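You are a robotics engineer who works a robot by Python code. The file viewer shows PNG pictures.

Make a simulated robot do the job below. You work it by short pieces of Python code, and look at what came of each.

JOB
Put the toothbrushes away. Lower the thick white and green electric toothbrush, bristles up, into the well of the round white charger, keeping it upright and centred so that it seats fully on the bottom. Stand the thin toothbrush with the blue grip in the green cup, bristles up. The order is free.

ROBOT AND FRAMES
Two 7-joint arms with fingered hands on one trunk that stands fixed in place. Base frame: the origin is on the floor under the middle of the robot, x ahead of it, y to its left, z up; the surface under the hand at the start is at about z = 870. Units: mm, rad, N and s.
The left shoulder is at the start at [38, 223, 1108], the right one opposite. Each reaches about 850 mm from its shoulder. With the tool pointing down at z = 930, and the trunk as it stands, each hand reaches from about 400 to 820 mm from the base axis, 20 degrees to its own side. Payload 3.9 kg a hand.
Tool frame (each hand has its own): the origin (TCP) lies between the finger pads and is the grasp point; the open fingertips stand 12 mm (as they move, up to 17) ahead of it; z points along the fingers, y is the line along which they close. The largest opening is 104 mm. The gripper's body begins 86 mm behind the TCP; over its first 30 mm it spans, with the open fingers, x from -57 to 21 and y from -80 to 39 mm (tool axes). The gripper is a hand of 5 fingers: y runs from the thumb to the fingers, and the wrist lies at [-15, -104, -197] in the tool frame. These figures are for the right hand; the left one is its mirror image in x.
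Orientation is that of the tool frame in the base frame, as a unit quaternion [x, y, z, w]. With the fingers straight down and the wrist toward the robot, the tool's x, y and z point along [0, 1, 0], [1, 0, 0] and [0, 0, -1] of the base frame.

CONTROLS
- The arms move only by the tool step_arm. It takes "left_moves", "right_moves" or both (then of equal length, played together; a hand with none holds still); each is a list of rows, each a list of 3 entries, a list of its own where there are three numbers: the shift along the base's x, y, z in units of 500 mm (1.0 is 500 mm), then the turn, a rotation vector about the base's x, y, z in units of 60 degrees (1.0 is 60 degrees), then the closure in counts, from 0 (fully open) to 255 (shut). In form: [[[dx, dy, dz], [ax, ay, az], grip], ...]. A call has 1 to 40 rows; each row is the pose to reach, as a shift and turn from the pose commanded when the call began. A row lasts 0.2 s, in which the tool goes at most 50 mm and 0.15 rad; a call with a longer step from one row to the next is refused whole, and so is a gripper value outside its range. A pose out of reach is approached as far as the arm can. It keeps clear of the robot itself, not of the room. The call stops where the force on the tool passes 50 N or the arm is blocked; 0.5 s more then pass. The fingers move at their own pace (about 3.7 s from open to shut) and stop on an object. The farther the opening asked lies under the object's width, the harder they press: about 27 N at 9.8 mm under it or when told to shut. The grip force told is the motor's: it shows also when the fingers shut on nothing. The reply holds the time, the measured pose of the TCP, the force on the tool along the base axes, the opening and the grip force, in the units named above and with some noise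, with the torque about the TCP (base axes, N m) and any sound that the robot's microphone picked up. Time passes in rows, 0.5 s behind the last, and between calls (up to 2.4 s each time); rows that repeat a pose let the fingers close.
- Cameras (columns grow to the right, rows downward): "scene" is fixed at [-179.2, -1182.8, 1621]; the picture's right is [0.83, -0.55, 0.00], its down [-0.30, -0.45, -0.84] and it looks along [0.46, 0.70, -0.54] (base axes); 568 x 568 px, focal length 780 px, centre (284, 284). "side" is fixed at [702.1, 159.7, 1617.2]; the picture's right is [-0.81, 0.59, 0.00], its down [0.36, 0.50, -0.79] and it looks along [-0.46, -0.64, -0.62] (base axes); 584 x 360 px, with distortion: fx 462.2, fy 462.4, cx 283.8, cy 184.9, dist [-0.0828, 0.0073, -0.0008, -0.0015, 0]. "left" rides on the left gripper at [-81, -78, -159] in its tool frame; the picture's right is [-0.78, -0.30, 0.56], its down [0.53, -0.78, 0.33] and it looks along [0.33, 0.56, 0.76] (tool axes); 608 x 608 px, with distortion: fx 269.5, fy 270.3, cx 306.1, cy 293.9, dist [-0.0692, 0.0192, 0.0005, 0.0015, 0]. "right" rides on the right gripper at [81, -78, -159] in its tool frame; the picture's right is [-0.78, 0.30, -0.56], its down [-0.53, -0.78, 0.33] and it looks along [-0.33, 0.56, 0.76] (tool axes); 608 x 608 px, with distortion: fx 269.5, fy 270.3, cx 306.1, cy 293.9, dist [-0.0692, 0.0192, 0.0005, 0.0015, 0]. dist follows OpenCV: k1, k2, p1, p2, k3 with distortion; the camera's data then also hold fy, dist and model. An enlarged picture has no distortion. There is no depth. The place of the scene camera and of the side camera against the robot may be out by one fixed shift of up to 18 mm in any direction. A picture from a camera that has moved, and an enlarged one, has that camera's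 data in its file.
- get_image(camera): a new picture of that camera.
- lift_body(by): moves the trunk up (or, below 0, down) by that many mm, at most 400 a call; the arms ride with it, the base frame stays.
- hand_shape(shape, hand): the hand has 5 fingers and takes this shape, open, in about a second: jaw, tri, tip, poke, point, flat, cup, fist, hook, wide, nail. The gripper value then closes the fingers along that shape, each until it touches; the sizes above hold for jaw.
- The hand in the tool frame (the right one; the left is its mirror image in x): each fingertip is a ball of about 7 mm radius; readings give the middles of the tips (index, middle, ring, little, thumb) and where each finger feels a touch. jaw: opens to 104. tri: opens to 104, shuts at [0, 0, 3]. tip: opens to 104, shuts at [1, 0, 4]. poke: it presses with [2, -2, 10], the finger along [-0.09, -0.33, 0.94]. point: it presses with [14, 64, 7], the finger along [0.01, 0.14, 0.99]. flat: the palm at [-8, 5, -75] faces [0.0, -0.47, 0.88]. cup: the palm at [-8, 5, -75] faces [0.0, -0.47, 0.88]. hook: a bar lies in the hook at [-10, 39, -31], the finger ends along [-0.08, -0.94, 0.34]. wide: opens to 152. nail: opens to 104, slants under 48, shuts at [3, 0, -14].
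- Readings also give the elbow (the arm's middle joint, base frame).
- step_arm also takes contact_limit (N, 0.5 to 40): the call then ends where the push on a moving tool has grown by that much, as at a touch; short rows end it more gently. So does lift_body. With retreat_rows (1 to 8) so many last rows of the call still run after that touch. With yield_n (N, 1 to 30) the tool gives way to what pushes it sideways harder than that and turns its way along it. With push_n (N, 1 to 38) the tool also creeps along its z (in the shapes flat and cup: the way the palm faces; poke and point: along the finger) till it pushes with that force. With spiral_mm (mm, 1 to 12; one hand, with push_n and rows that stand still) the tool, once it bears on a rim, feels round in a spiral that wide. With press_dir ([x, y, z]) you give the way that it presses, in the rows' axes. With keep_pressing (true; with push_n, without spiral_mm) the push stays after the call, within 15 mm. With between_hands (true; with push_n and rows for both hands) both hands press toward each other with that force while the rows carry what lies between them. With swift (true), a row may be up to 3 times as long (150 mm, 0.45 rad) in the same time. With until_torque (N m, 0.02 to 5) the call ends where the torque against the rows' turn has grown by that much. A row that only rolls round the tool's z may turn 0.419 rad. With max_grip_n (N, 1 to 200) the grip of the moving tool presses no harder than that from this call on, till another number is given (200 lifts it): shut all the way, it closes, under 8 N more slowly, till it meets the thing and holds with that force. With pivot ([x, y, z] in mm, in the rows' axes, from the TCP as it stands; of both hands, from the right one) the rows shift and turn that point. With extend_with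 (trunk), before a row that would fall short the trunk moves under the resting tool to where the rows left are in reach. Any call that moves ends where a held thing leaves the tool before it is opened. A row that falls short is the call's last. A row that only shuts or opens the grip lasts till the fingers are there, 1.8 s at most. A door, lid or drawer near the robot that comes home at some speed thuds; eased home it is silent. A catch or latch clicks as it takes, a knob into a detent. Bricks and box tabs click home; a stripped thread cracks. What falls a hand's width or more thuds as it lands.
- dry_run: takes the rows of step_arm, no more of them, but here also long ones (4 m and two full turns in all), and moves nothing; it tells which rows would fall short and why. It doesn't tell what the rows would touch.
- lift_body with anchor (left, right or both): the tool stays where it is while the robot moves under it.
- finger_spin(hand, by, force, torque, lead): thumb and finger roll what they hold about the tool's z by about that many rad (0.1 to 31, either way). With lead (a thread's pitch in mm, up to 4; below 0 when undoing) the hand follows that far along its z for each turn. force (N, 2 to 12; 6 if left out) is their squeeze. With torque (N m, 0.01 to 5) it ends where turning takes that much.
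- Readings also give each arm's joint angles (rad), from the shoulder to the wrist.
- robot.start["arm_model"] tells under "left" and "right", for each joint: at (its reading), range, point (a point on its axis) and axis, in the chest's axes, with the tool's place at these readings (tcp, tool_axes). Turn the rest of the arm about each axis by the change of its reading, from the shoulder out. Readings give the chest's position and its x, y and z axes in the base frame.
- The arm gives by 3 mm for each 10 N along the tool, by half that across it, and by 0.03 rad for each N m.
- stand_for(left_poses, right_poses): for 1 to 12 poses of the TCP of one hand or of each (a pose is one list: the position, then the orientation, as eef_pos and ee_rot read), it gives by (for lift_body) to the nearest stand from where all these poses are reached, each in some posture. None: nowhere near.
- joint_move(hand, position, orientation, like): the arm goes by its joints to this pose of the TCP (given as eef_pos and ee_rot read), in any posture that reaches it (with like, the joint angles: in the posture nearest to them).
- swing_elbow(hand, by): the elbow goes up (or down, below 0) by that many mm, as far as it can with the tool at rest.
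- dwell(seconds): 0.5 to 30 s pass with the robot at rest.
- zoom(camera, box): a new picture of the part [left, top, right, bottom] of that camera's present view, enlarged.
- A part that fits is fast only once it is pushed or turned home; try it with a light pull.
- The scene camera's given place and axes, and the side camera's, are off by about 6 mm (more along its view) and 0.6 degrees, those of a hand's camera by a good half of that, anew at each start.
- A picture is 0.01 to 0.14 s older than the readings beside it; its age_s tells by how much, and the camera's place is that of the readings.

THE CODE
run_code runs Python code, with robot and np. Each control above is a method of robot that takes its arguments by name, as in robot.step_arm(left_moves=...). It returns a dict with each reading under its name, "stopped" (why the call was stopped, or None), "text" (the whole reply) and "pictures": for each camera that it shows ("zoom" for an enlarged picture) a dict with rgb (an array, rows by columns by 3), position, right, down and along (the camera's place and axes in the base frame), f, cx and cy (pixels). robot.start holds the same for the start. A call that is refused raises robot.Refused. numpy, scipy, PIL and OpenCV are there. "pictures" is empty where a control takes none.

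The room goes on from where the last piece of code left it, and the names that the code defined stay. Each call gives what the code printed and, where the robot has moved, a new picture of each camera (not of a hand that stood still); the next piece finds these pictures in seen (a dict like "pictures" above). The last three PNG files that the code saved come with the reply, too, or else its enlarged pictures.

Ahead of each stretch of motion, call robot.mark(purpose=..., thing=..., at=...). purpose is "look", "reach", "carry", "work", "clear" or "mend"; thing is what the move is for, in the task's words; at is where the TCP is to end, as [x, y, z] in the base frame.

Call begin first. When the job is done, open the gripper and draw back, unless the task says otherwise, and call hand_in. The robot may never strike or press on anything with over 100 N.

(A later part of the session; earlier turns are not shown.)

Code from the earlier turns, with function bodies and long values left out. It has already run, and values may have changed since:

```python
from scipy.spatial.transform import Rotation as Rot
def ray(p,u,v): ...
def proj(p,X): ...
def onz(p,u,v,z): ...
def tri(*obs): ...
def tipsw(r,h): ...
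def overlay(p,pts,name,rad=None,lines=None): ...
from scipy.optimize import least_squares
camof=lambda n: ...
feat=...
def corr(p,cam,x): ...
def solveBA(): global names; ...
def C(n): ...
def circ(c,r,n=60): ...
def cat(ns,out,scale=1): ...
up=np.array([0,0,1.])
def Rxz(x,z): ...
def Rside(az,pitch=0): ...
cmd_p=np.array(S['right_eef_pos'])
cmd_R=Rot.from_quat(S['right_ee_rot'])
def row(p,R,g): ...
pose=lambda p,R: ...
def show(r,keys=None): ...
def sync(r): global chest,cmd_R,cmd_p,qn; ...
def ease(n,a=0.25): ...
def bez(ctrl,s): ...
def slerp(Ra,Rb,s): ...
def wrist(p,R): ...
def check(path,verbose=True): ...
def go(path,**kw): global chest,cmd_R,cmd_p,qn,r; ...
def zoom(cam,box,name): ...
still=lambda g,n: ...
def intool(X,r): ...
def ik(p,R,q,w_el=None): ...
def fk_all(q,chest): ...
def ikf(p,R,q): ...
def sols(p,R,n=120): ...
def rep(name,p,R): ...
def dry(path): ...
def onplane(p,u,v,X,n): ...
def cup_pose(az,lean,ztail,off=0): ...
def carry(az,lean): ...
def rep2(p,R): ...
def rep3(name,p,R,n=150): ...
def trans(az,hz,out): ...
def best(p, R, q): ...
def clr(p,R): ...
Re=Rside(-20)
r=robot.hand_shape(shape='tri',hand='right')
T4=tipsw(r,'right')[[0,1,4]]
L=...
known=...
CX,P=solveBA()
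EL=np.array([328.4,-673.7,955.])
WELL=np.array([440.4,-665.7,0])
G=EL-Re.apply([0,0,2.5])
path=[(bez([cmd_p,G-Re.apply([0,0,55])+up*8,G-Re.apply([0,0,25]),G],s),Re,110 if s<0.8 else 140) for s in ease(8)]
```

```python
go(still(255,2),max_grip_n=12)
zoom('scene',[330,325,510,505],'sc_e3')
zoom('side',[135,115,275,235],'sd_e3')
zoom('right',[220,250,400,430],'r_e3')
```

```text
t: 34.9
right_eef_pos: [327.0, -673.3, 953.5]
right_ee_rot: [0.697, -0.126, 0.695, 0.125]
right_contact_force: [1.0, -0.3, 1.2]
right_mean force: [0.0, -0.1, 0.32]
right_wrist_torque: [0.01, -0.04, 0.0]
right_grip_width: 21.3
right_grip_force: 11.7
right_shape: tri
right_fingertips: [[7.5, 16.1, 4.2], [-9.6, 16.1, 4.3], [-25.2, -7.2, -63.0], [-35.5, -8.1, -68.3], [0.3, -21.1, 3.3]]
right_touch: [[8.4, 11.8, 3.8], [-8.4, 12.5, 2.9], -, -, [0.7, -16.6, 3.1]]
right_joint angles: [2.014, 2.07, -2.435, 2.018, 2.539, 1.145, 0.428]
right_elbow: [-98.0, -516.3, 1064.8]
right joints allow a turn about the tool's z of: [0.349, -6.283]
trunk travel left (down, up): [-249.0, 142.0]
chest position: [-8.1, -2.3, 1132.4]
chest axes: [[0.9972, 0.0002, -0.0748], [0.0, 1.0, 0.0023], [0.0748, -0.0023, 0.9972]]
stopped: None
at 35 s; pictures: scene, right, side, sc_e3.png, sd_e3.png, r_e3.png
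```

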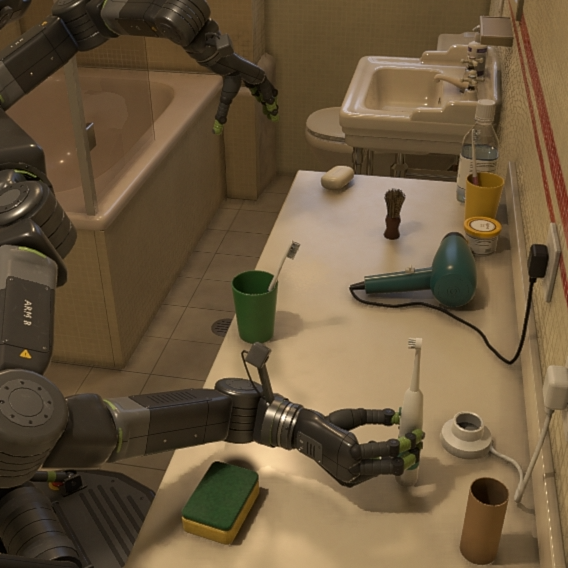

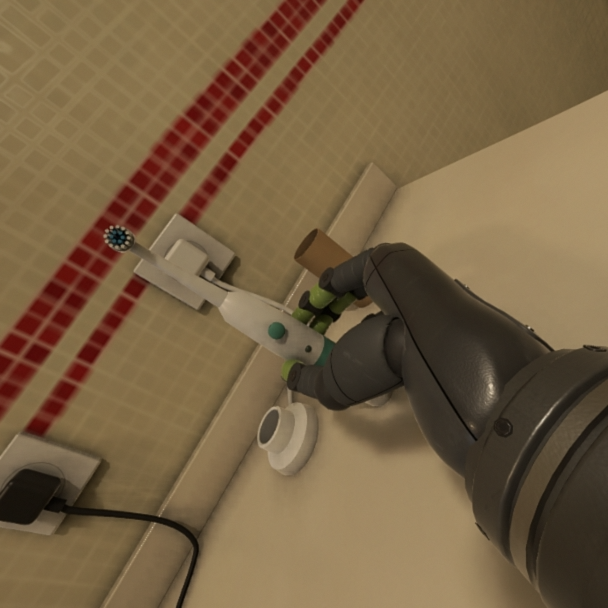

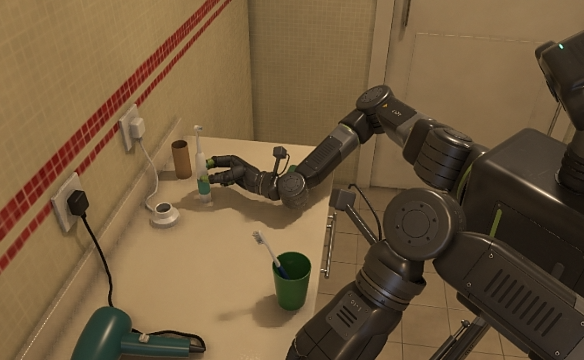

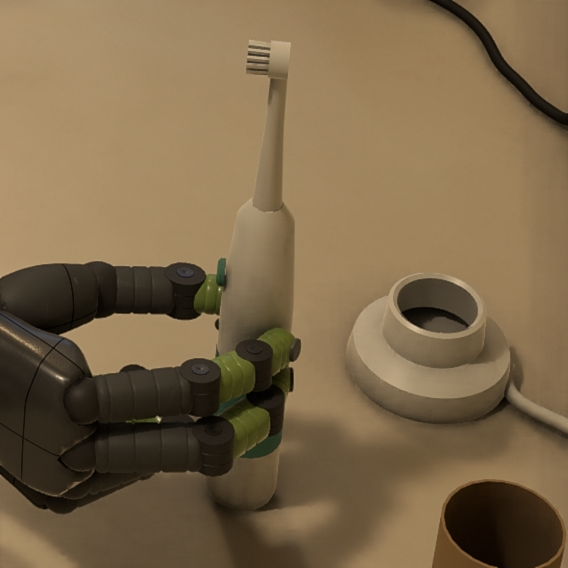

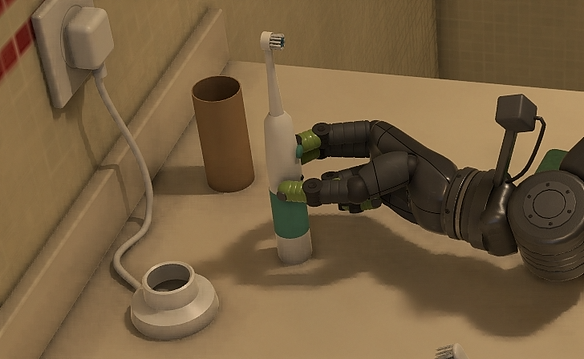

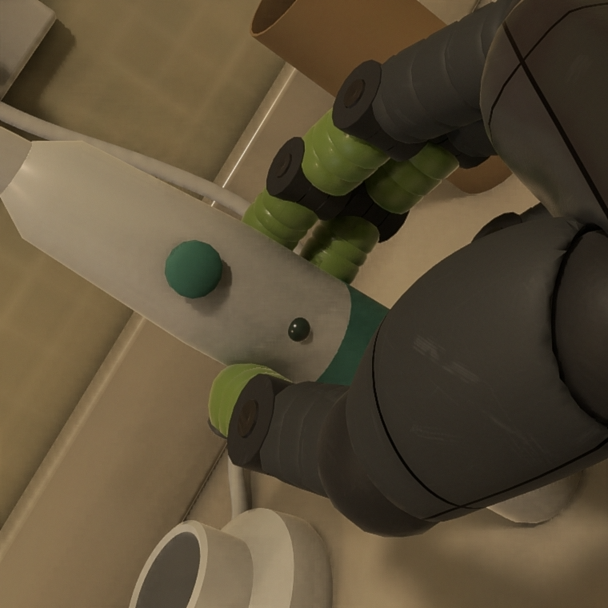

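```python
h0=tri((C('sc_e2'),286.5,68),(C('sd_e2'),265,36.5));h1=tri((C('sc_e3'),280.5,59.5),(C('sd_e3'),266,39.5));print(h0,h1)
base=np.array([328.4,-673.7,870.3]);axv=np.array([*(h1[0]-h0[0])[:2],214.]);axv/=np.linalg.norm(axv);print(axv*100)
Rm=Rot.from_quat(r['right_ee_rot']);Bt=intool(base,r);At=Rm.inv().apply(axv);print(Bt,At*100)
def upright(R,At):
    a=R.apply(At);return Rot.from_rotvec(np.cross(a,up))*R
Rw=upright(Rside(0),At);pw=WELL+up*921-Rw.apply(Bt);print(pw)
robot.mark(purpose='carry',thing='thick white and green electric toothbrush',at=[float(pw[0]),float(pw[1]),float(pw[2]-31)])
path=[(bez([cmd_p,cmd_p+up*50,cmd_p+up*62+[30,0,0],pw+up*12,pw],s),slerp(cmd_R,Rw,(s-0.15)/0.8),255) for s in ease(13)]
for p,R,g in path:print(p+R.apply(Bt))
if check(path) and check(path+[(pw-up*z,Rw,255) for z in(8,16,24,32,38)],False): go(path)
zoom('scene',[370,285,550,465],'sc_e4')
zoom('side',[115,100,255,235],'sd_e4')
zoom('right',[100,190,440,530],'r_e4')
```

```text
(array([ 328.37, -673.97, 1085.82]), array([0.08, 0.08])) (array([ 329.89, -669.17, 1086.03]), array([0.16, 0.16]))
[ 0.71  2.24 99.97]
[-83.2   -0.04   1.7 ] [99.97 -2.44 -0.42]
[ 439.05 -667.77 1004.18]
[ 327.71 -673.39  874.9 ]
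[ 328.4  -673.39  883.54]
[ 331.49 -673.34  895.89]
[ 339.13 -672.84  908.37]
[ 350.79 -672.12  917.55]
[ 365.78 -671.19  923.79]
[ 383.08 -670.07  927.47]
[ 401.21 -668.84  928.95]
[ 418.3  -667.6   928.52]
[ 431.93 -666.5   926.43]
[ 438.56 -665.85  923.76]
[ 440.28 -665.71  921.74]
[ 440.4 -665.7  921. ]
[ 326.1  -672.84  958.1 ] step 3.1 0.000 wrist [ 176.55 -507.74  943.1 ] d 370 255
[ 326.79 -672.84  966.74] step 8.7 0.000 wrist [ 177.24 -507.73  951.74] d 366 255
[ 329.88 -672.79  979.08] step 12.7 0.000 wrist [ 180.33 -507.69  964.08] d 361 255
[ 337.5  -672.61  991.56] step 14.6 0.041 wrist [ 181.34 -513.7   977.03] d 361 255
[ 349.15 -672.22 1000.75] step 14.8 0.045 wrist [ 186.03 -520.41  986.71] d 364 255
[ 364.16 -671.63 1006.98] step 16.3 0.045 wrist [ 194.41 -527.23  993.41] d 371 255
[ 381.48 -670.85 1010.66] step 17.7 0.045 wrist [ 205.44 -534.14  997.54] d 380 255
[ 399.66 -669.95 1012.15] step 18.3 0.045 wrist [ 217.68 -541.22  999.45] d 391 255
[ 416.8  -669.04 1011.71] step 17.2 0.045 wrist [ 229.25 -548.54  999.41] d 403 255
[ 430.5  -668.27 1009.61] step 13.9 0.044 wrist [ 237.79 -556.16  997.67] d 414 255
[ 437.2  -667.88 1006.94] step 7.2 0.035 wrist [ 240.74 -562.43  995.26] d 421 255
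[ 438.92 -667.78 1004.92] step 2.7 0.006 wrist [ 241.87 -563.45  993.29] d 423 255
[ 439.05 -667.77 1004.18] step 0.8 0.000 wrist [ 241.99 -563.44  992.55] d 423 255
every row is in reach
right fingertips at the last pose, as now bent (base frame): [[444.0, -685.0, 1011.0], [444.0, -686.0, 994.0], [378.0, -661.0, 979.0], [372.0, -660.0, 968.0], [443.0, -648.0, 1004.0]]
every row is in reach
right fingertips at the last pose, as now bent (base frame): [[444.0, -685.0, 973.0], [444.0, -686.0, 956.0], [378.0, -661.0, 941.0], [372.0, -660.0, 930.0], [443.0, -648.0, 966.0]]
t: 38.6
right_eef_pos: [439.8, -667.1, 1003.8]
right_ee_rot: [0.709, -0.008, 0.706, -0.008]
right_contact_force: [-0.2, 0.0, -1.4]
right_wrist_torque: [0.0, 0.01, 0.0]
right_grip_width: 20.4
right_grip_force: 11.9
right_shape: tri
right_fingertips: [[9.4, 15.8, 4.6], [-9.6, 16.1, 4.3], [-25.2, -3.4, -65.0], [-36.1, -5.3, -70.4], [0.9, -21.1, 2.9]]
right_touch: [[9.3, 12.5, 4.1], [-8.3, 12.6, 2.8], -, -, [0.8, -16.5, 2.9]]
right_joint angles: [1.868, 1.852, -2.175, 1.808, 2.566, 0.724, 0.555]
right_elbow: [-40.4, -541.8, 1103.1]
right joints allow a turn about the tool's z of: [0.175, -5.76]
trunk travel left (down, up): [-249.0, 142.0]
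chest position: [-9.6, -2.0, 1133.7]
chest axes: [[0.9973, 0.0002, -0.074], [0.0, 1.0, 0.0026], [0.074, -0.0026, 0.9973]]
stopped: None
at 39 s; pictures: scene, right, side, sc_e4.png, sd_e4.png, r_e4.png
```

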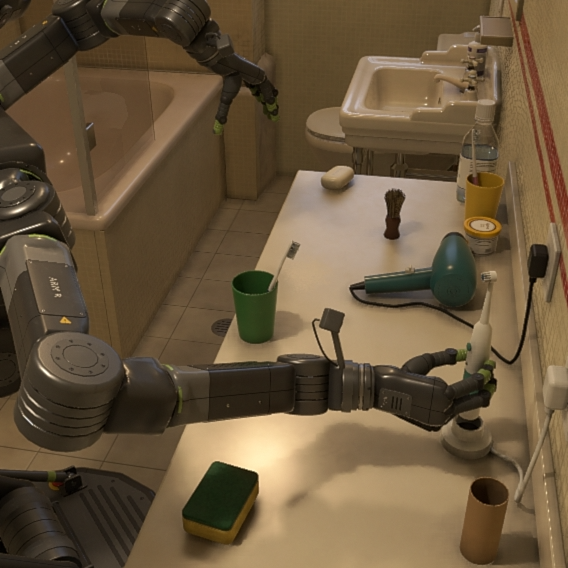

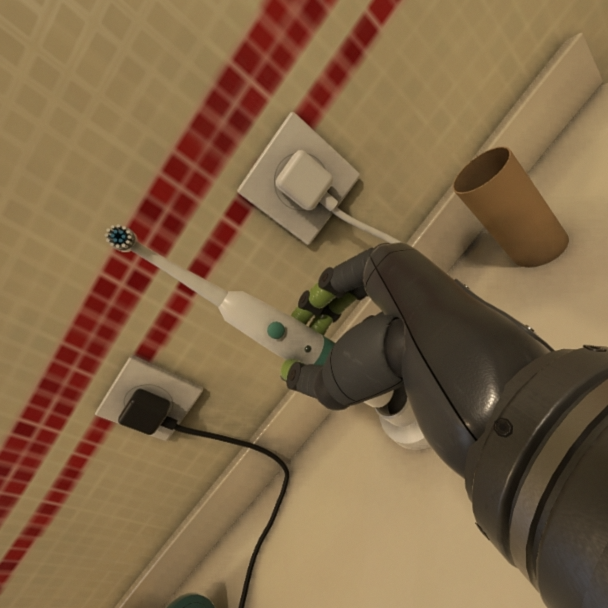

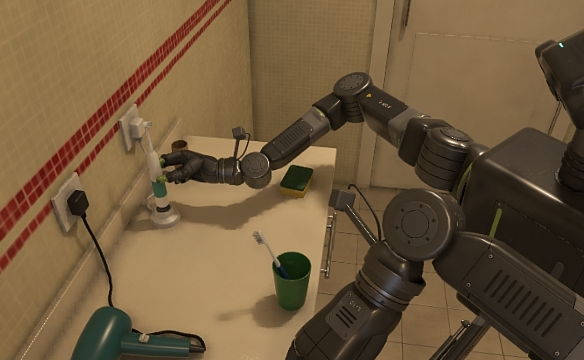

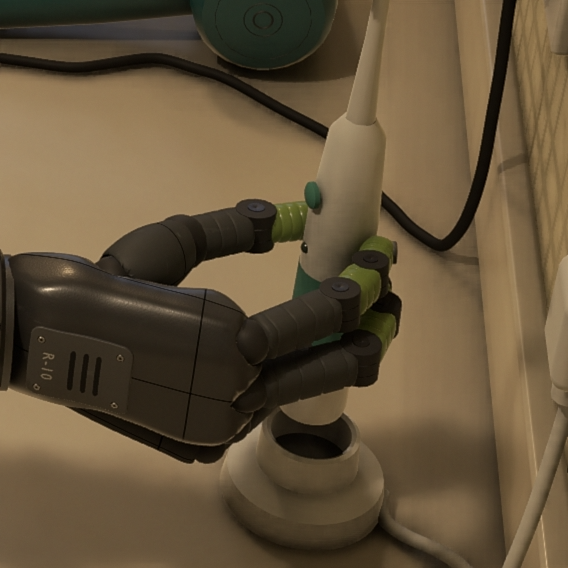

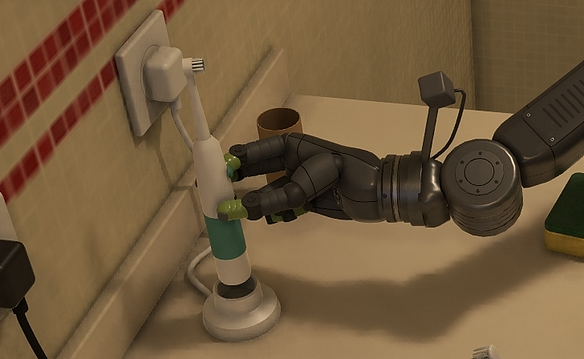

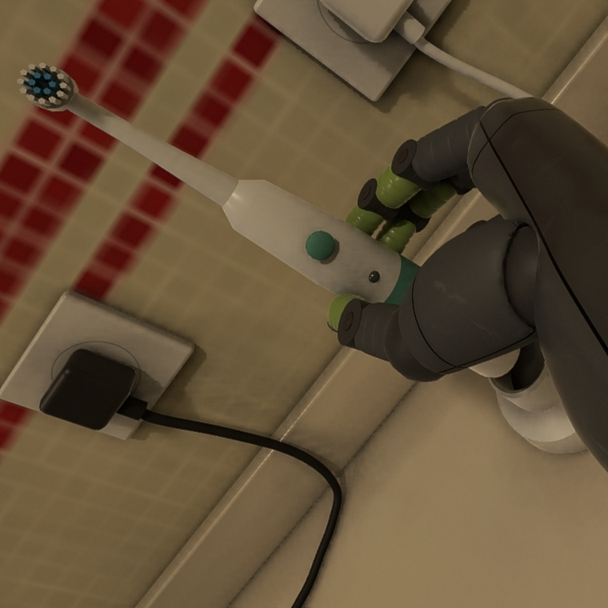

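```python
zoom('scene',[438,395,498,455],'sc_e5')
zoom('side',[135,178,195,228],'sd_e5')
zoom('scene',[445,260,535,350],'sc_e6')
zoom('side',[120,110,180,165],'sd_e6')
zoom('right',[355,370,435,450],'r_e5')
W=WELL
L=[circ(W+up*909.4,16),circ(W+up*909.4,19.5),circ(W+up*923,13.7),circ(W+up*953,14.3),[W+up*900,W+up*1150]]
for n,o in[('sc_e5','a'),('sd_e5','b'),('sc_e6','c1'),('sd_e6','c2'),('r_e5','c3')]:overlay(C(n),None,o,None,L)
cat(['sc_e5','sd_e5','r_e5'],'o0');cat(['a','b','c3'],'o1');cat(['c1','c2'],'o2')
```

```text
at 39 s; pictures: o0.png, o1.png, o2.png
```

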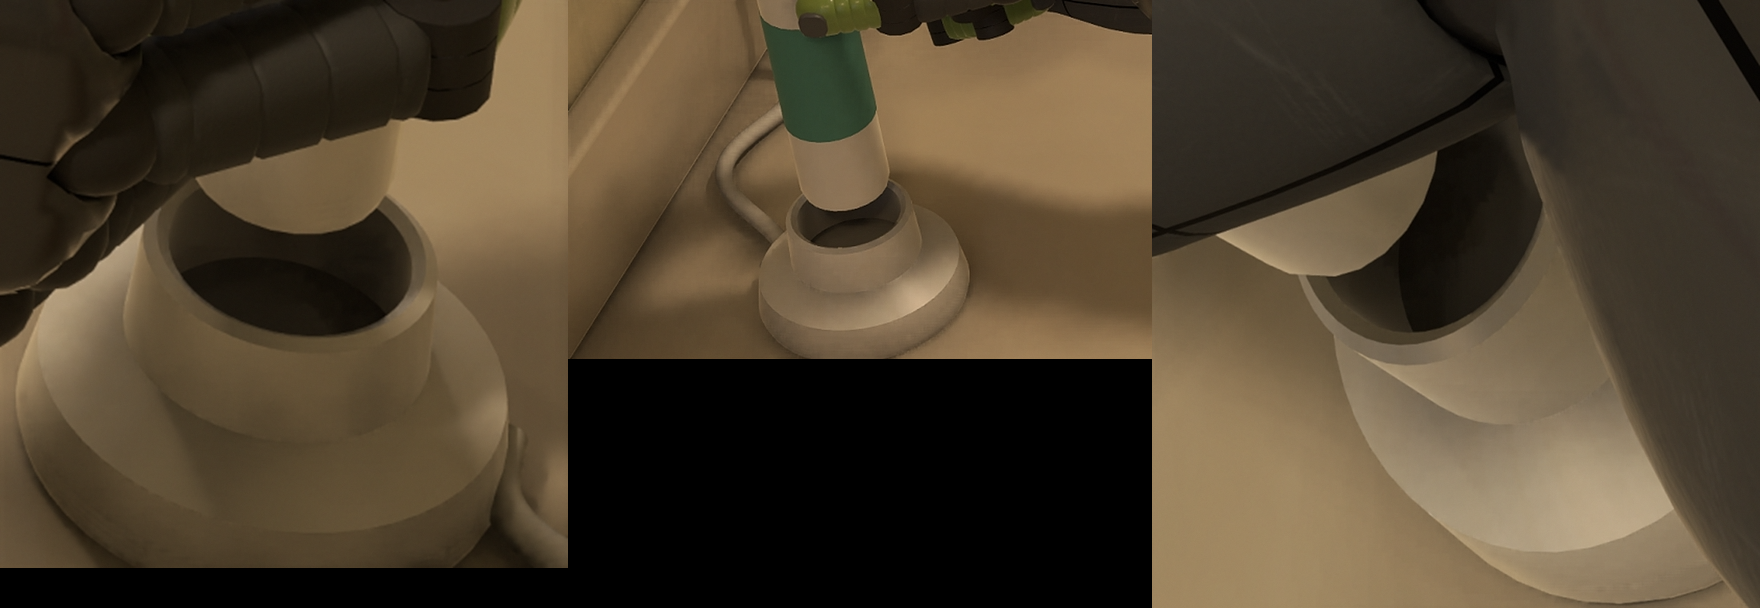

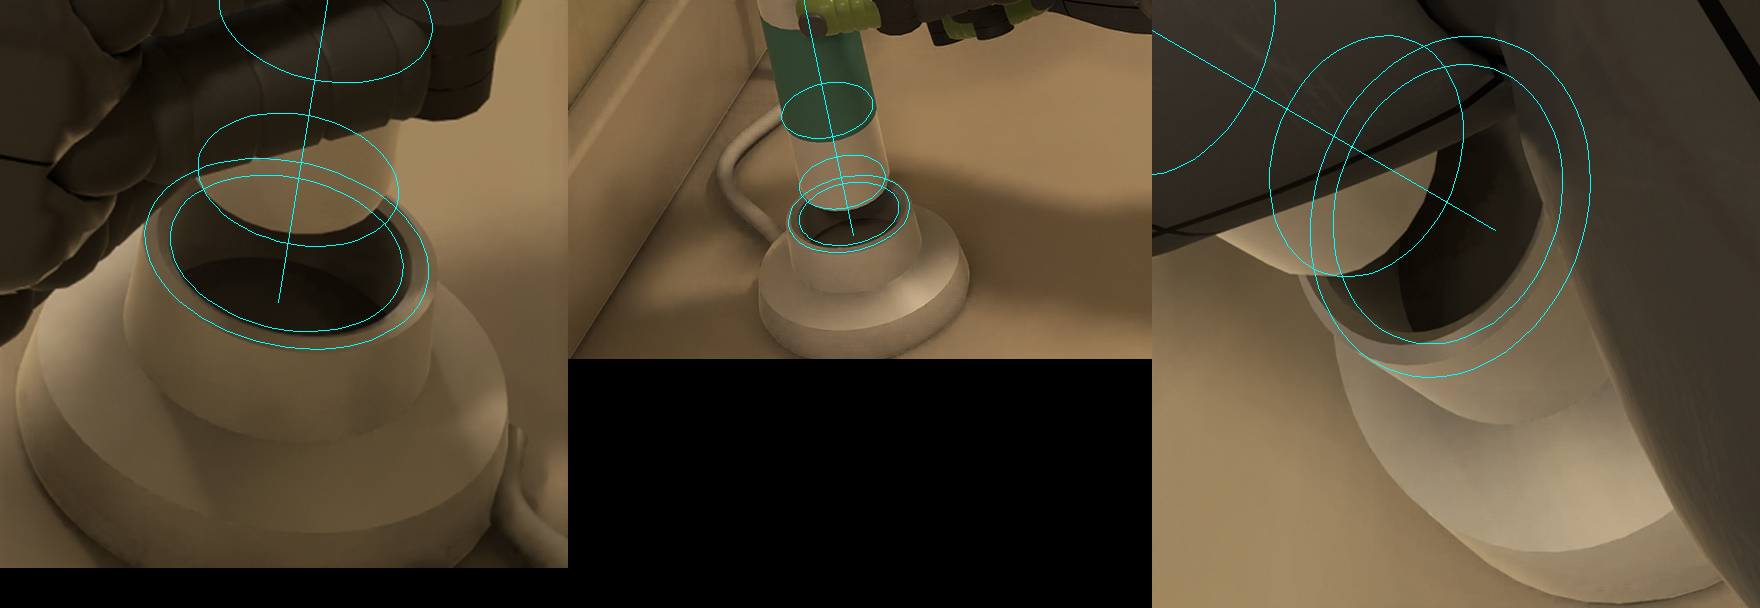

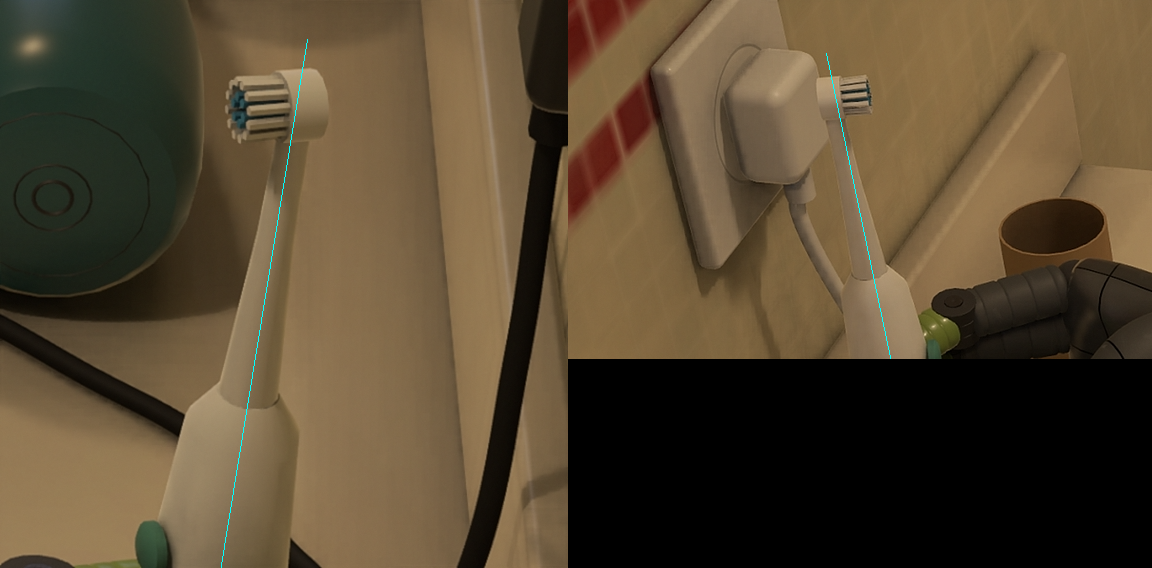

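```python
def fitcirc(obs,x0,fixr=None):
    def res(x):
        o=[]
        for n,pts in obs:
            p=C(n);c=proj(p,circ(x[:3],fixr or x[3],1500));sc=np.linalg.norm(x[:3]-p['position'])/p['f']
            t=np.gradient(c,axis=0);nn=np.stack([t[:,1],-t[:,0]],1);nn/=np.linalg.norm(nn,axis=1)[:,None]
            for q in pts:
                i=np.linalg.norm(c-q,axis=1).argmin();o.append((q-c[i])@nn[i]*sc)
        return o
    s=least_squares(res,np.array(x0,float),diff_step=1e-4);return s.x,np.sqrt(np.mean(np.square(s.fun)))
bo=[('sc_e5',[(225,212),(250,225),(280,232),(310,234),(340,230),(365,219),(381,203)]),
('sd_e5',[(236,200),(248,208),(270,211),(292,207),(310,198),(319,187)]),
('r_e5',[(146,274),(183,276),(216,266),(250,238),(276,198),(285,160)])]
we=[('sc_e5',[(168,238),(176,271),(200,299),(235,321),(270,332),(310,337),(350,333),(385,318),(405,297),(412,268),(403,235),(385,215),(180,212)]),
('sd_e5',[(230,224),(240,241),(267,248),(297,244),(322,230),(334,210)]),
('r_e5',[(175,277),(193,303),(223,324),(258,331),(293,325),(328,305),(358,275),(380,238),(391,205)])]
for idx in([0,1],[0,1,2],[0,2],[1,2]):
    b=fitcirc([bo[i] for i in idx],[440,-665,922,13]);w=fitcirc([we[i] for i in idx],[440,-665,909,16.5]);print(idx,b,w,b[0][:3]-w[0][:3])
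print('head',tri((C('sc_e6'),302,104),(C('sd_e6'),261,98)),'neck',tri((C('sc_e6'),250,393),(C('sd_e6'),301,271)))
```

```text
[0, 1] (array([ 440.31, -663.36,  923.92,   14.14]), np.float64(0.12196377452250537)) (array([ 440.71, -665.94,  908.99,   16.8 ]), np.float64(0.28857186122372763)) [-0.4   2.58 14.93]
[0, 1, 2] (array([ 441.28, -664.26,  923.33,   13.01]), np.float64(0.9396170797909341)) (array([ 441.07, -666.66,  909.87,   16.53]), np.float64(1.0965167658740786)) [ 0.21  2.4  13.46]
[0, 2] (array([ 439.6 , -665.2 ,  926.32,   14.22]), np.float64(0.7075114908412314)) (array([ 440.04, -667.32,  911.45,   16.83]), np.float64(0.8677093391081983)) [-0.44  2.12 14.87]
[1, 2] (array([ 441.6 , -663.79,  923.78,   12.92]), np.float64(1.024812709839694)) (array([ 441.76, -665.84,  910.02,   15.87]), np.float64(1.2031217977263406)) [-0.16  2.05 13.76]
head (array([ 442.77, -665.05, 1135.  ]), array([0.03, 0.03])) neck (array([ 441.86, -664.65, 1069.4 ]), array([0.02, 0.02]))
at 39 s; pictures: none, as the robot has not moved
```

```python
a=np.array([2.3,-1.4,212.]);a/=np.linalg.norm(a)
Rn=Rot.from_rotvec(np.cross(a,up))*cmd_R
foot=cmd_p+cmd_R.apply(Bt)
pn=foot+np.array([0.3,-2.2,-9])-Rn.apply(Bt)
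path=[(cmd_p+(pn-cmd_p)*np.array([min(1,s*1.4),min(1,s*1.4),s]),slerp(cmd_R,Rn,s*1.4),255) for s in(0.25,0.55,0.85,1)]
if check(path,False): go(path)
zoom('scene',[438,395,498,455],'sc_e5')
zoom('side',[135,178,195,228],'sd_e5')
zoom('scene',[445,260,535,350],'sc_e6')
zoom('side',[120,110,180,165],'sd_e6')
zoom('right',[355,370,435,450],'r_e5')
W=np.array([440.7,-665.9,0])
L=[circ(W+up*909,16.8),circ(W+up*915,14.1),circ(W+up*943,14.3),[W+up*900,W+up*1150]]
for n,o in[('sc_e5','a'),('sd_e5','b'),('sc_e6','c1'),('sd_e6','c2')]:overlay(C(n),None,o,None,L)
cat(['sc_e5','sd_e5','r_e5'],'o0');cat(['a','b'],'o1');cat(['c1','c2'],'o2')
```

```text
every row is in reach
right fingertips at the last pose, as now bent (base frame): [[443.0, -687.0, 1003.0], [444.0, -687.0, 985.0], [375.0, -666.0, 969.0], [370.0, -664.0, 957.0], [443.0, -650.0, 996.0]]
t: 39.7
right_eef_pos: [439.4, -668.4, 995.3]
right_ee_rot: [0.706, -0.005, 0.708, -0.005]
right_contact_force: [-0.6, -0.7, -1.6]
right_wrist_torque: [-0.01, -0.01, 0.0]
right_grip_width: 20.3
right_grip_force: 12.6
right_shape: tri
right_fingertips: [[9.4, 15.8, 4.6], [-9.6, 16.1, 4.3], [-25.2, -3.4, -65.0], [-36.1, -5.3, -70.4], [0.9, -21.1, 2.9]]
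right_touch: [[9.1, 12.0, 3.9], [-8.7, 12.1, 3.1], -, -, [0.5, -16.8, 3.2]]
right_joint angles: [1.798, 1.827, -2.162, 1.789, 2.512, 0.757, 0.646]
right_elbow: [-31.2, -543.4, 1110.3]
right joints allow a turn about the tool's z of: [0.349, -5.76]
trunk travel left (down, up): [-249.0, 142.0]
chest position: [-9.4, -2.1, 1133.3]
chest axes: [[0.9972, 0.0002, -0.0744], [0.0, 1.0, 0.0026], [0.0744, -0.0026, 0.9972]]
stopped: None
at 40 s; pictures: scene, right, side, o0.png, o1.png, o2.png
```

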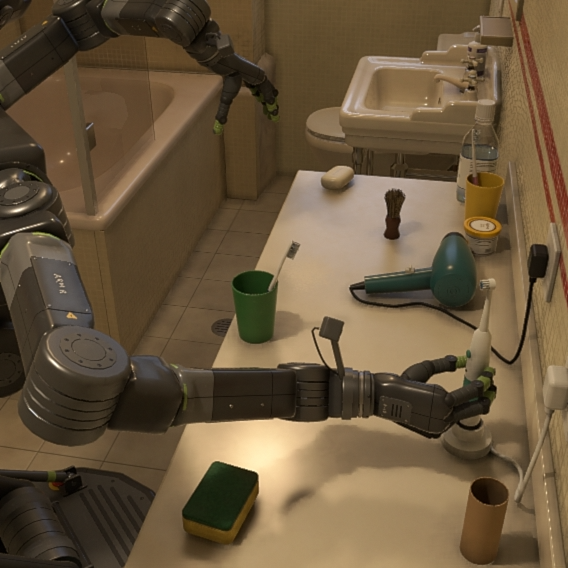

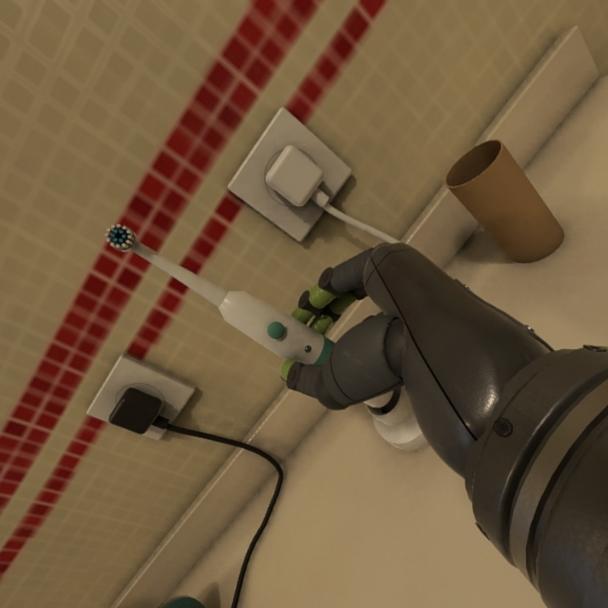

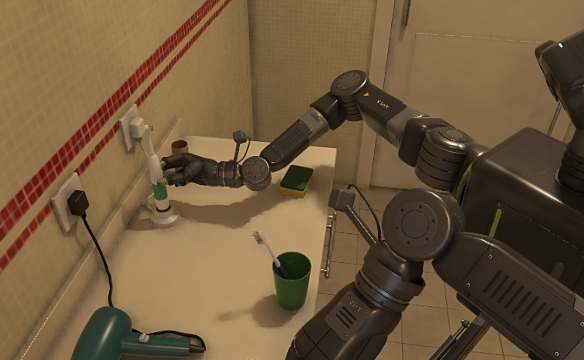

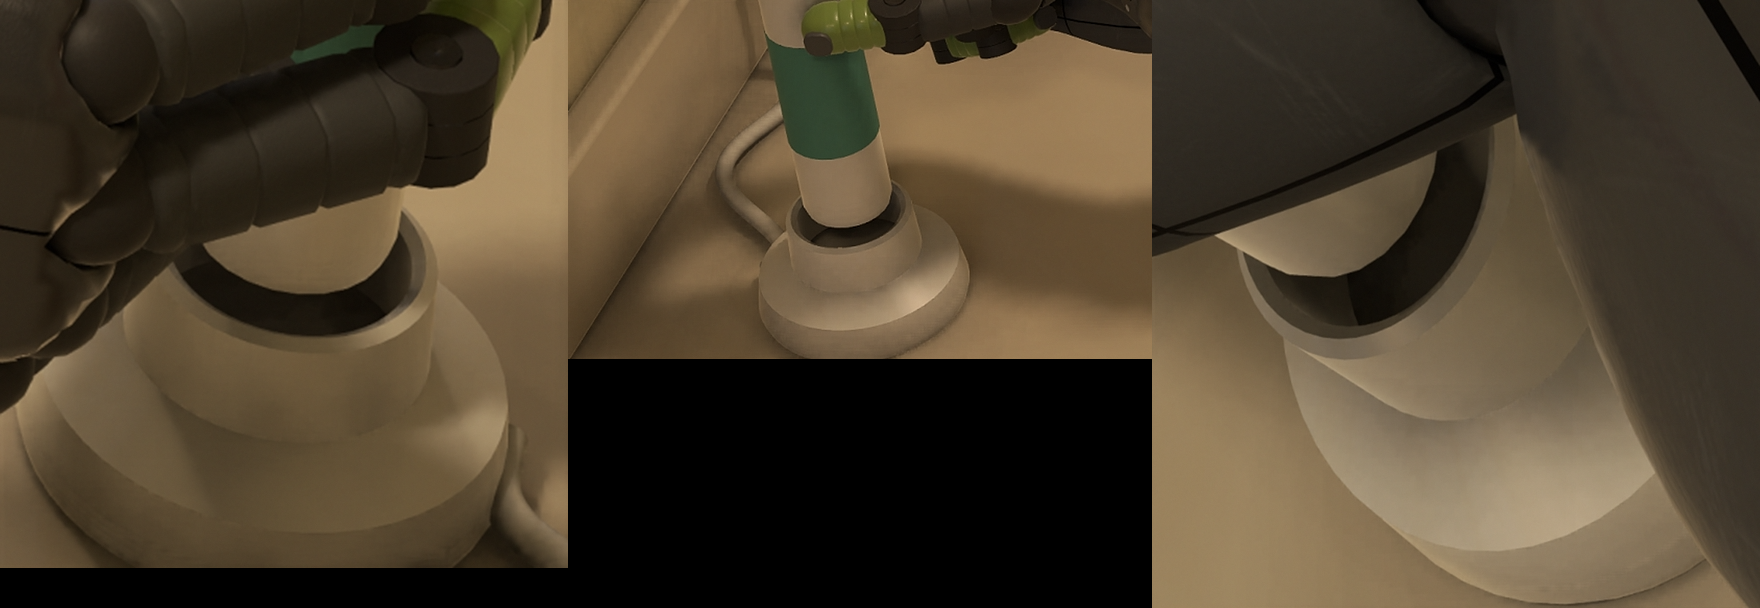

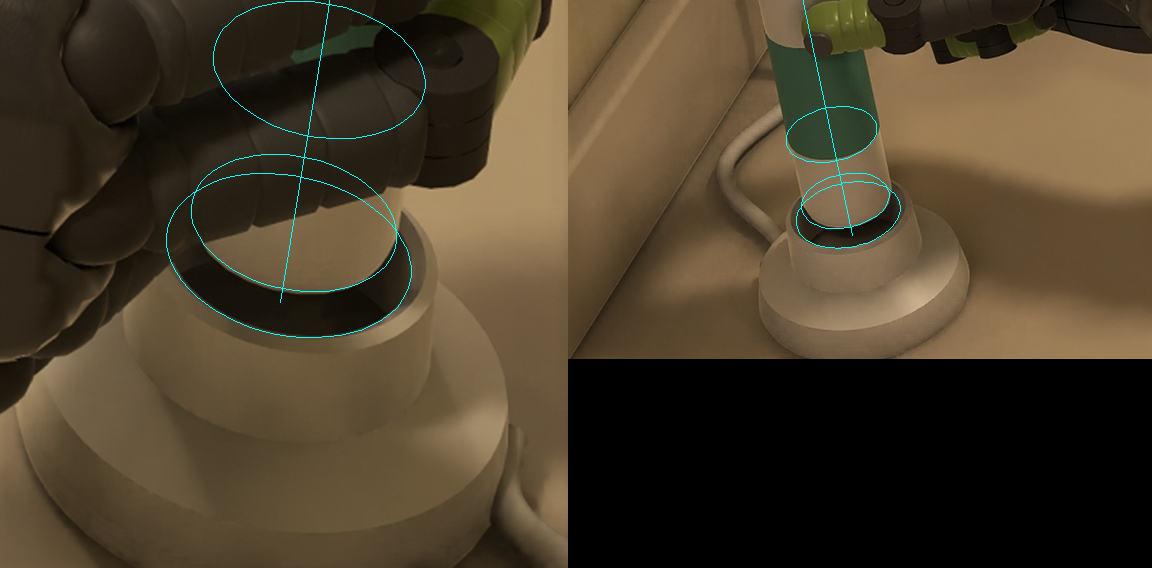

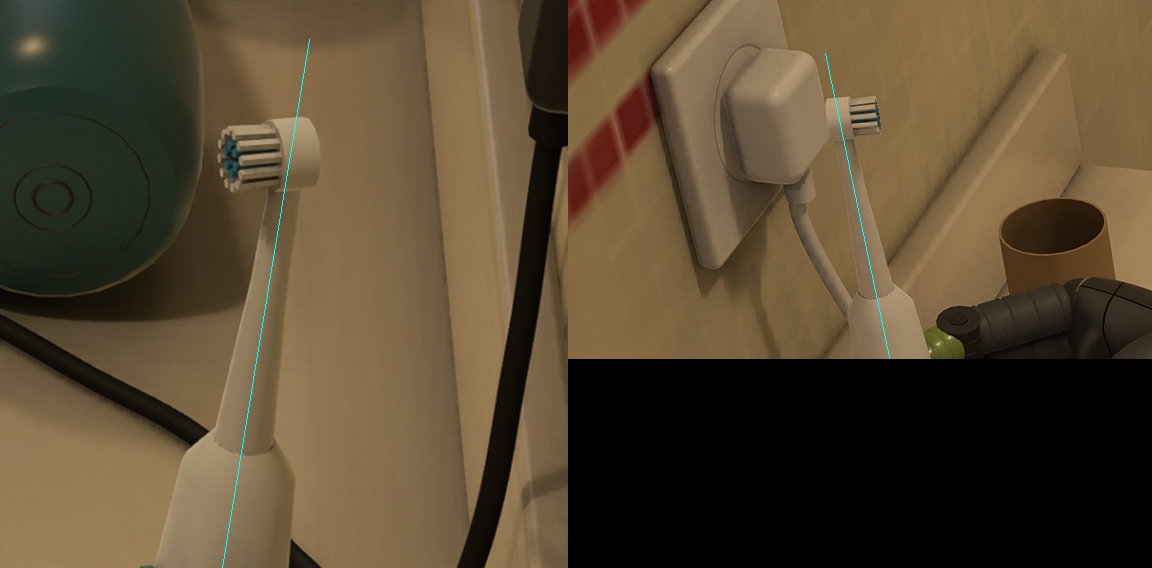

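```python
w=fitcirc([('sc_e5',[(178,276),(200,265),(225,259),(255,257),(290,261),(325,272),(360,291),(385,314)]),('sd_e5',[(243,242),(252,232),(270,222),(295,218),(315,220),(326,225)])],[440,-666,893,16.8]);print('well floor',w)
path=[(cmd_p-up*z,cmd_R,255) for z in(2.5,6,9.5,13,16,18,19.5,21,22.5,24,25.5,27)]
if check(path,False): go(path,contact_limit=3.5)
zoom('scene',[438,395,498,455],'sc_e5')
zoom('side',[135,178,195,228],'sd_e5')
zoom('scene',[445,270,535,360],'sc_e6')
zoom('side',[120,110,180,165],'sd_e6')
zoom('right',[345,370,425,450],'r_e5')
L=[circ(W+up*909,16.8),[W+up*900,W+up*1150]]
for n,o in[('sc_e5','a'),('sd_e5','b'),('sc_e6','c1'),('sd_e6','c2')]:overlay(C(n),None,o,None,L)
cat(['sc_e5','sd_e5','r_e5'],'o0');cat(['a','b'],'o1');cat(['c1','c2'],'o2')
```

```text
well floor (array([ 440.84, -665.87,  892.99,   17.01]), np.float64(0.1705637261546528))
every row is in reach
right fingertips at the last pose, as now bent (base frame): [[443.0, -687.0, 976.0], [444.0, -687.0, 958.0], [375.0, -666.0, 942.0], [370.0, -664.0, 930.0], [443.0, -650.0, 969.0]]
t: 42.5
right_eef_pos: [438.4, -669.8, 968.7]
right_ee_rot: [0.706, -0.006, 0.708, -0.006]
right_contact_force: [-0.1, 0.1, -2.0]
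right_wrist_torque: [-0.01, 0.02, -0.02]
right_grip_width: 19.8
right_grip_force: 12.1
right_shape: tri
right_fingertips: [[9.4, 15.8, 4.6], [-8.5, 18.2, 3.5], [-25.2, -3.4, -65.0], [-36.1, -5.3, -70.4], [-1.2, -21.2, 2.4]]
right_touch: [[7.9, 11.7, 3.7], [-9.7, 13.3, 3.4], -, -, [-1.1, -16.1, 2.5]]
right_joint angles: [1.719, 1.765, -2.204, 1.744, 2.438, 0.831, 0.789]
right_elbow: [-14.3, -544.8, 1118.1]
right joints allow a turn about the tool's z of: [0.349, -5.585]
trunk travel left (down, up): [-249.0, 142.0]
chest position: [-9.5, -2.1, 1133.8]
chest axes: [[0.9973, 0.0002, -0.0739], [0.0, 1.0, 0.0026], [0.0739, -0.0026, 0.9973]]
stopped: None
at 43 s; pictures: scene, right, side, o0.png, o1.png, o2.png
```

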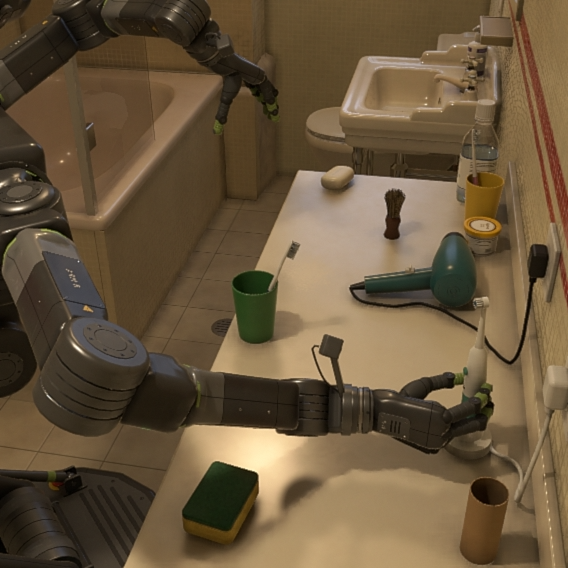

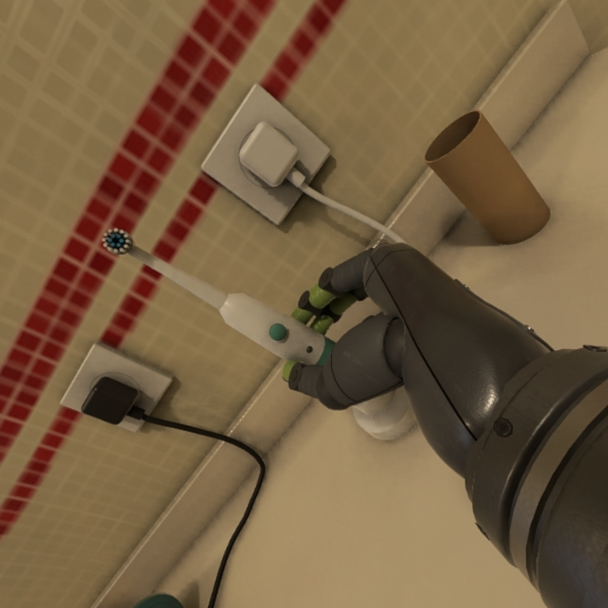

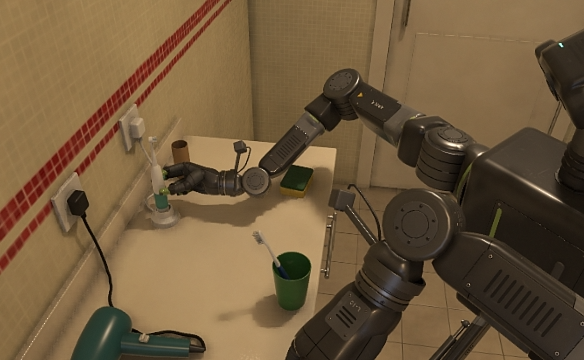

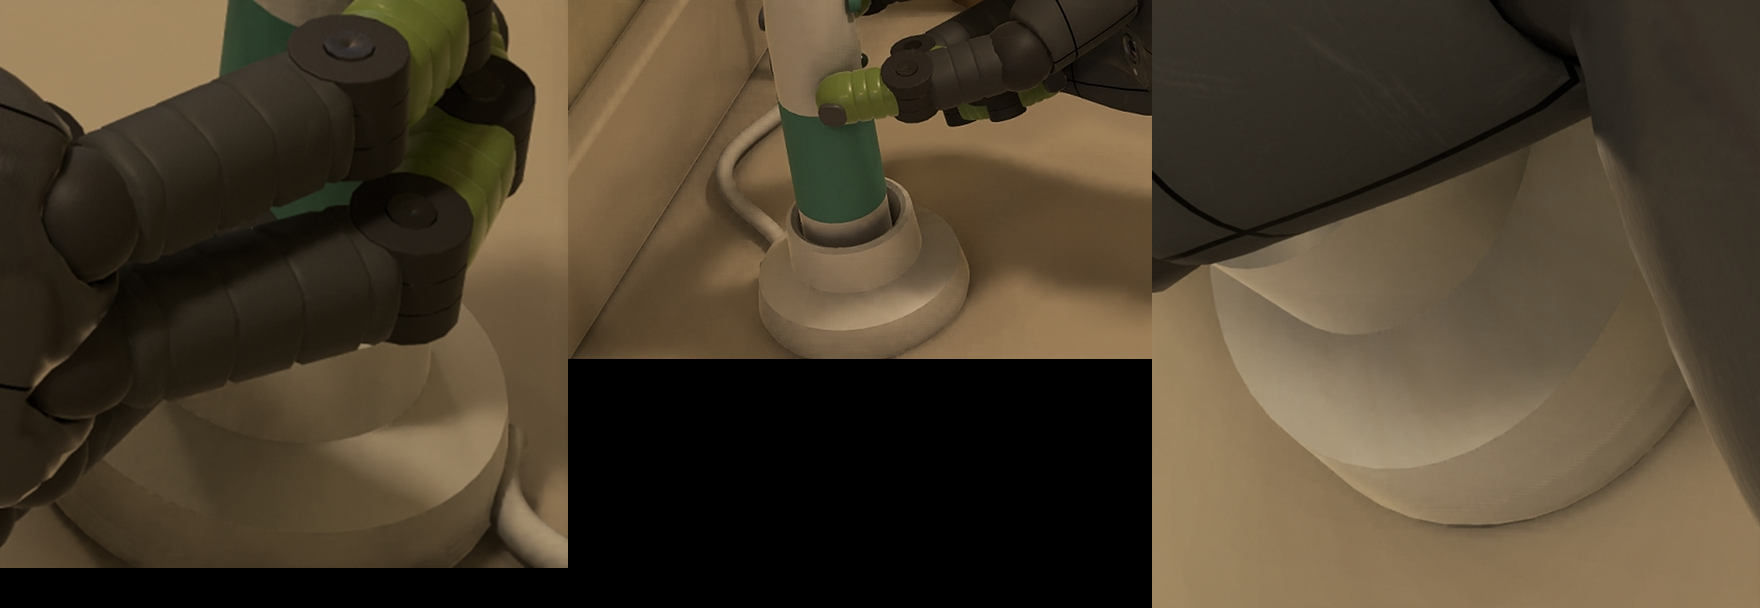

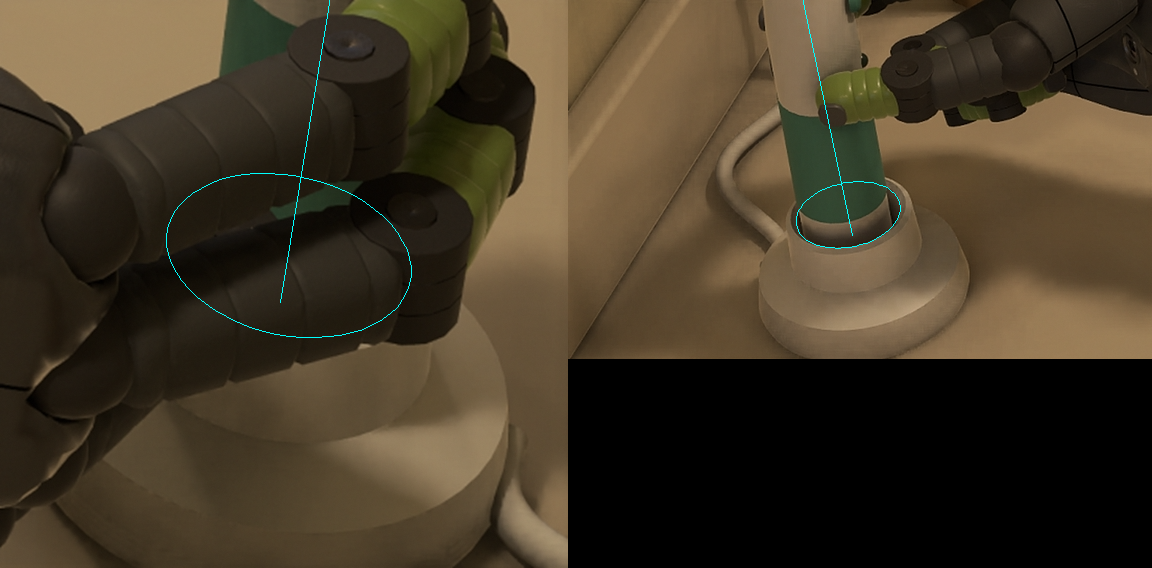

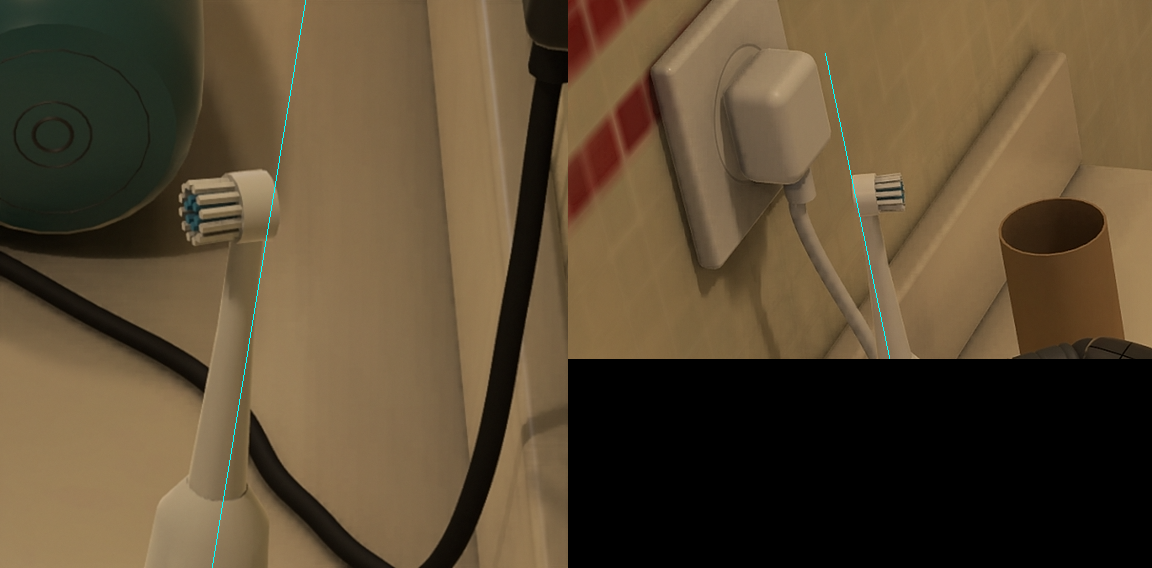

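```python
hd=tri((C('sc_e6'),252,206),(C('sd_e6'),296,195));nk=tri((C('sc_e6'),219,485),(C('sd_e6'),327,364))
g1=fitcirc([('sd_e5',[(228,210),(240,219),(262,223),(285,220),(305,210),(317,197)])],[441,-666,917,14.5],fixr=14.5)
print('head',hd,'band',g1)
print('previous head',tri((C('sc_e6'),294,154-10*568/90),(C('sd_e6'),271,118)))
zoom('scene',[400,285,580,465],'sc_e7');zoom('side',[115,120,235,235],'sd_e7');zoom('right',[220,250,400,430],'r_e7')
```

```text
head (array([ 438.72, -663.04, 1098.48]), array([0.07, 0.07])) band (array([ 454.03, -625.6 ,  952.46,   14.5 ]), np.float64(0.04011997832169116))
previous head (array([ 440.35, -667.07, 1125.9 ]), array([0.03, 0.03]))
Traceback (most recent call last):
  File "code44", line 6, in <module>
    zoom('scene',[400,285,580,465],'sc_e7');zoom('side',[115,120,235,235],'sd_e7');zoom('right',[220,250,400,430],'r_e7')
    ~~~~^^^^^^^^^^^^^^^^^^^^^^^^^^^^^^^^^^^
  File "code13", line 3, in zoom
    rr=robot.zoom(camera=cam,box=[int(b) for b in box])
Refused: 580 is not a number from 0 to 568
at 43 s; pictures: none, as the robot has not moved
```

```python
zoom('scene',[388,285,568,465],'sc_e7');zoom('side',[145,192,183,222],'sd_e7');zoom('right',[220,250,400,430],'r_e7');zoom('side',[125,128,195,215],'sd_e8')
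L=[circ(W+up*909,16.8),circ(W+up*916,14.4),circ(W+up*957,14.5),[W+up*900,W+up*1150]]
overlay(C('sc_e7'),None,'a',None,L);overlay(C('sd_e7'),None,'b',None,L);overlay(C('sd_e8'),None,'c1',None,L)
cat(['sd_e7','b'],'o0',1.5);cat(['a','c1'],'o1',1.5);cat(['r_e3','r_e7'],'o2')
```

```text
at 43 s; pictures: o0.png, o1.png, o2.png
```

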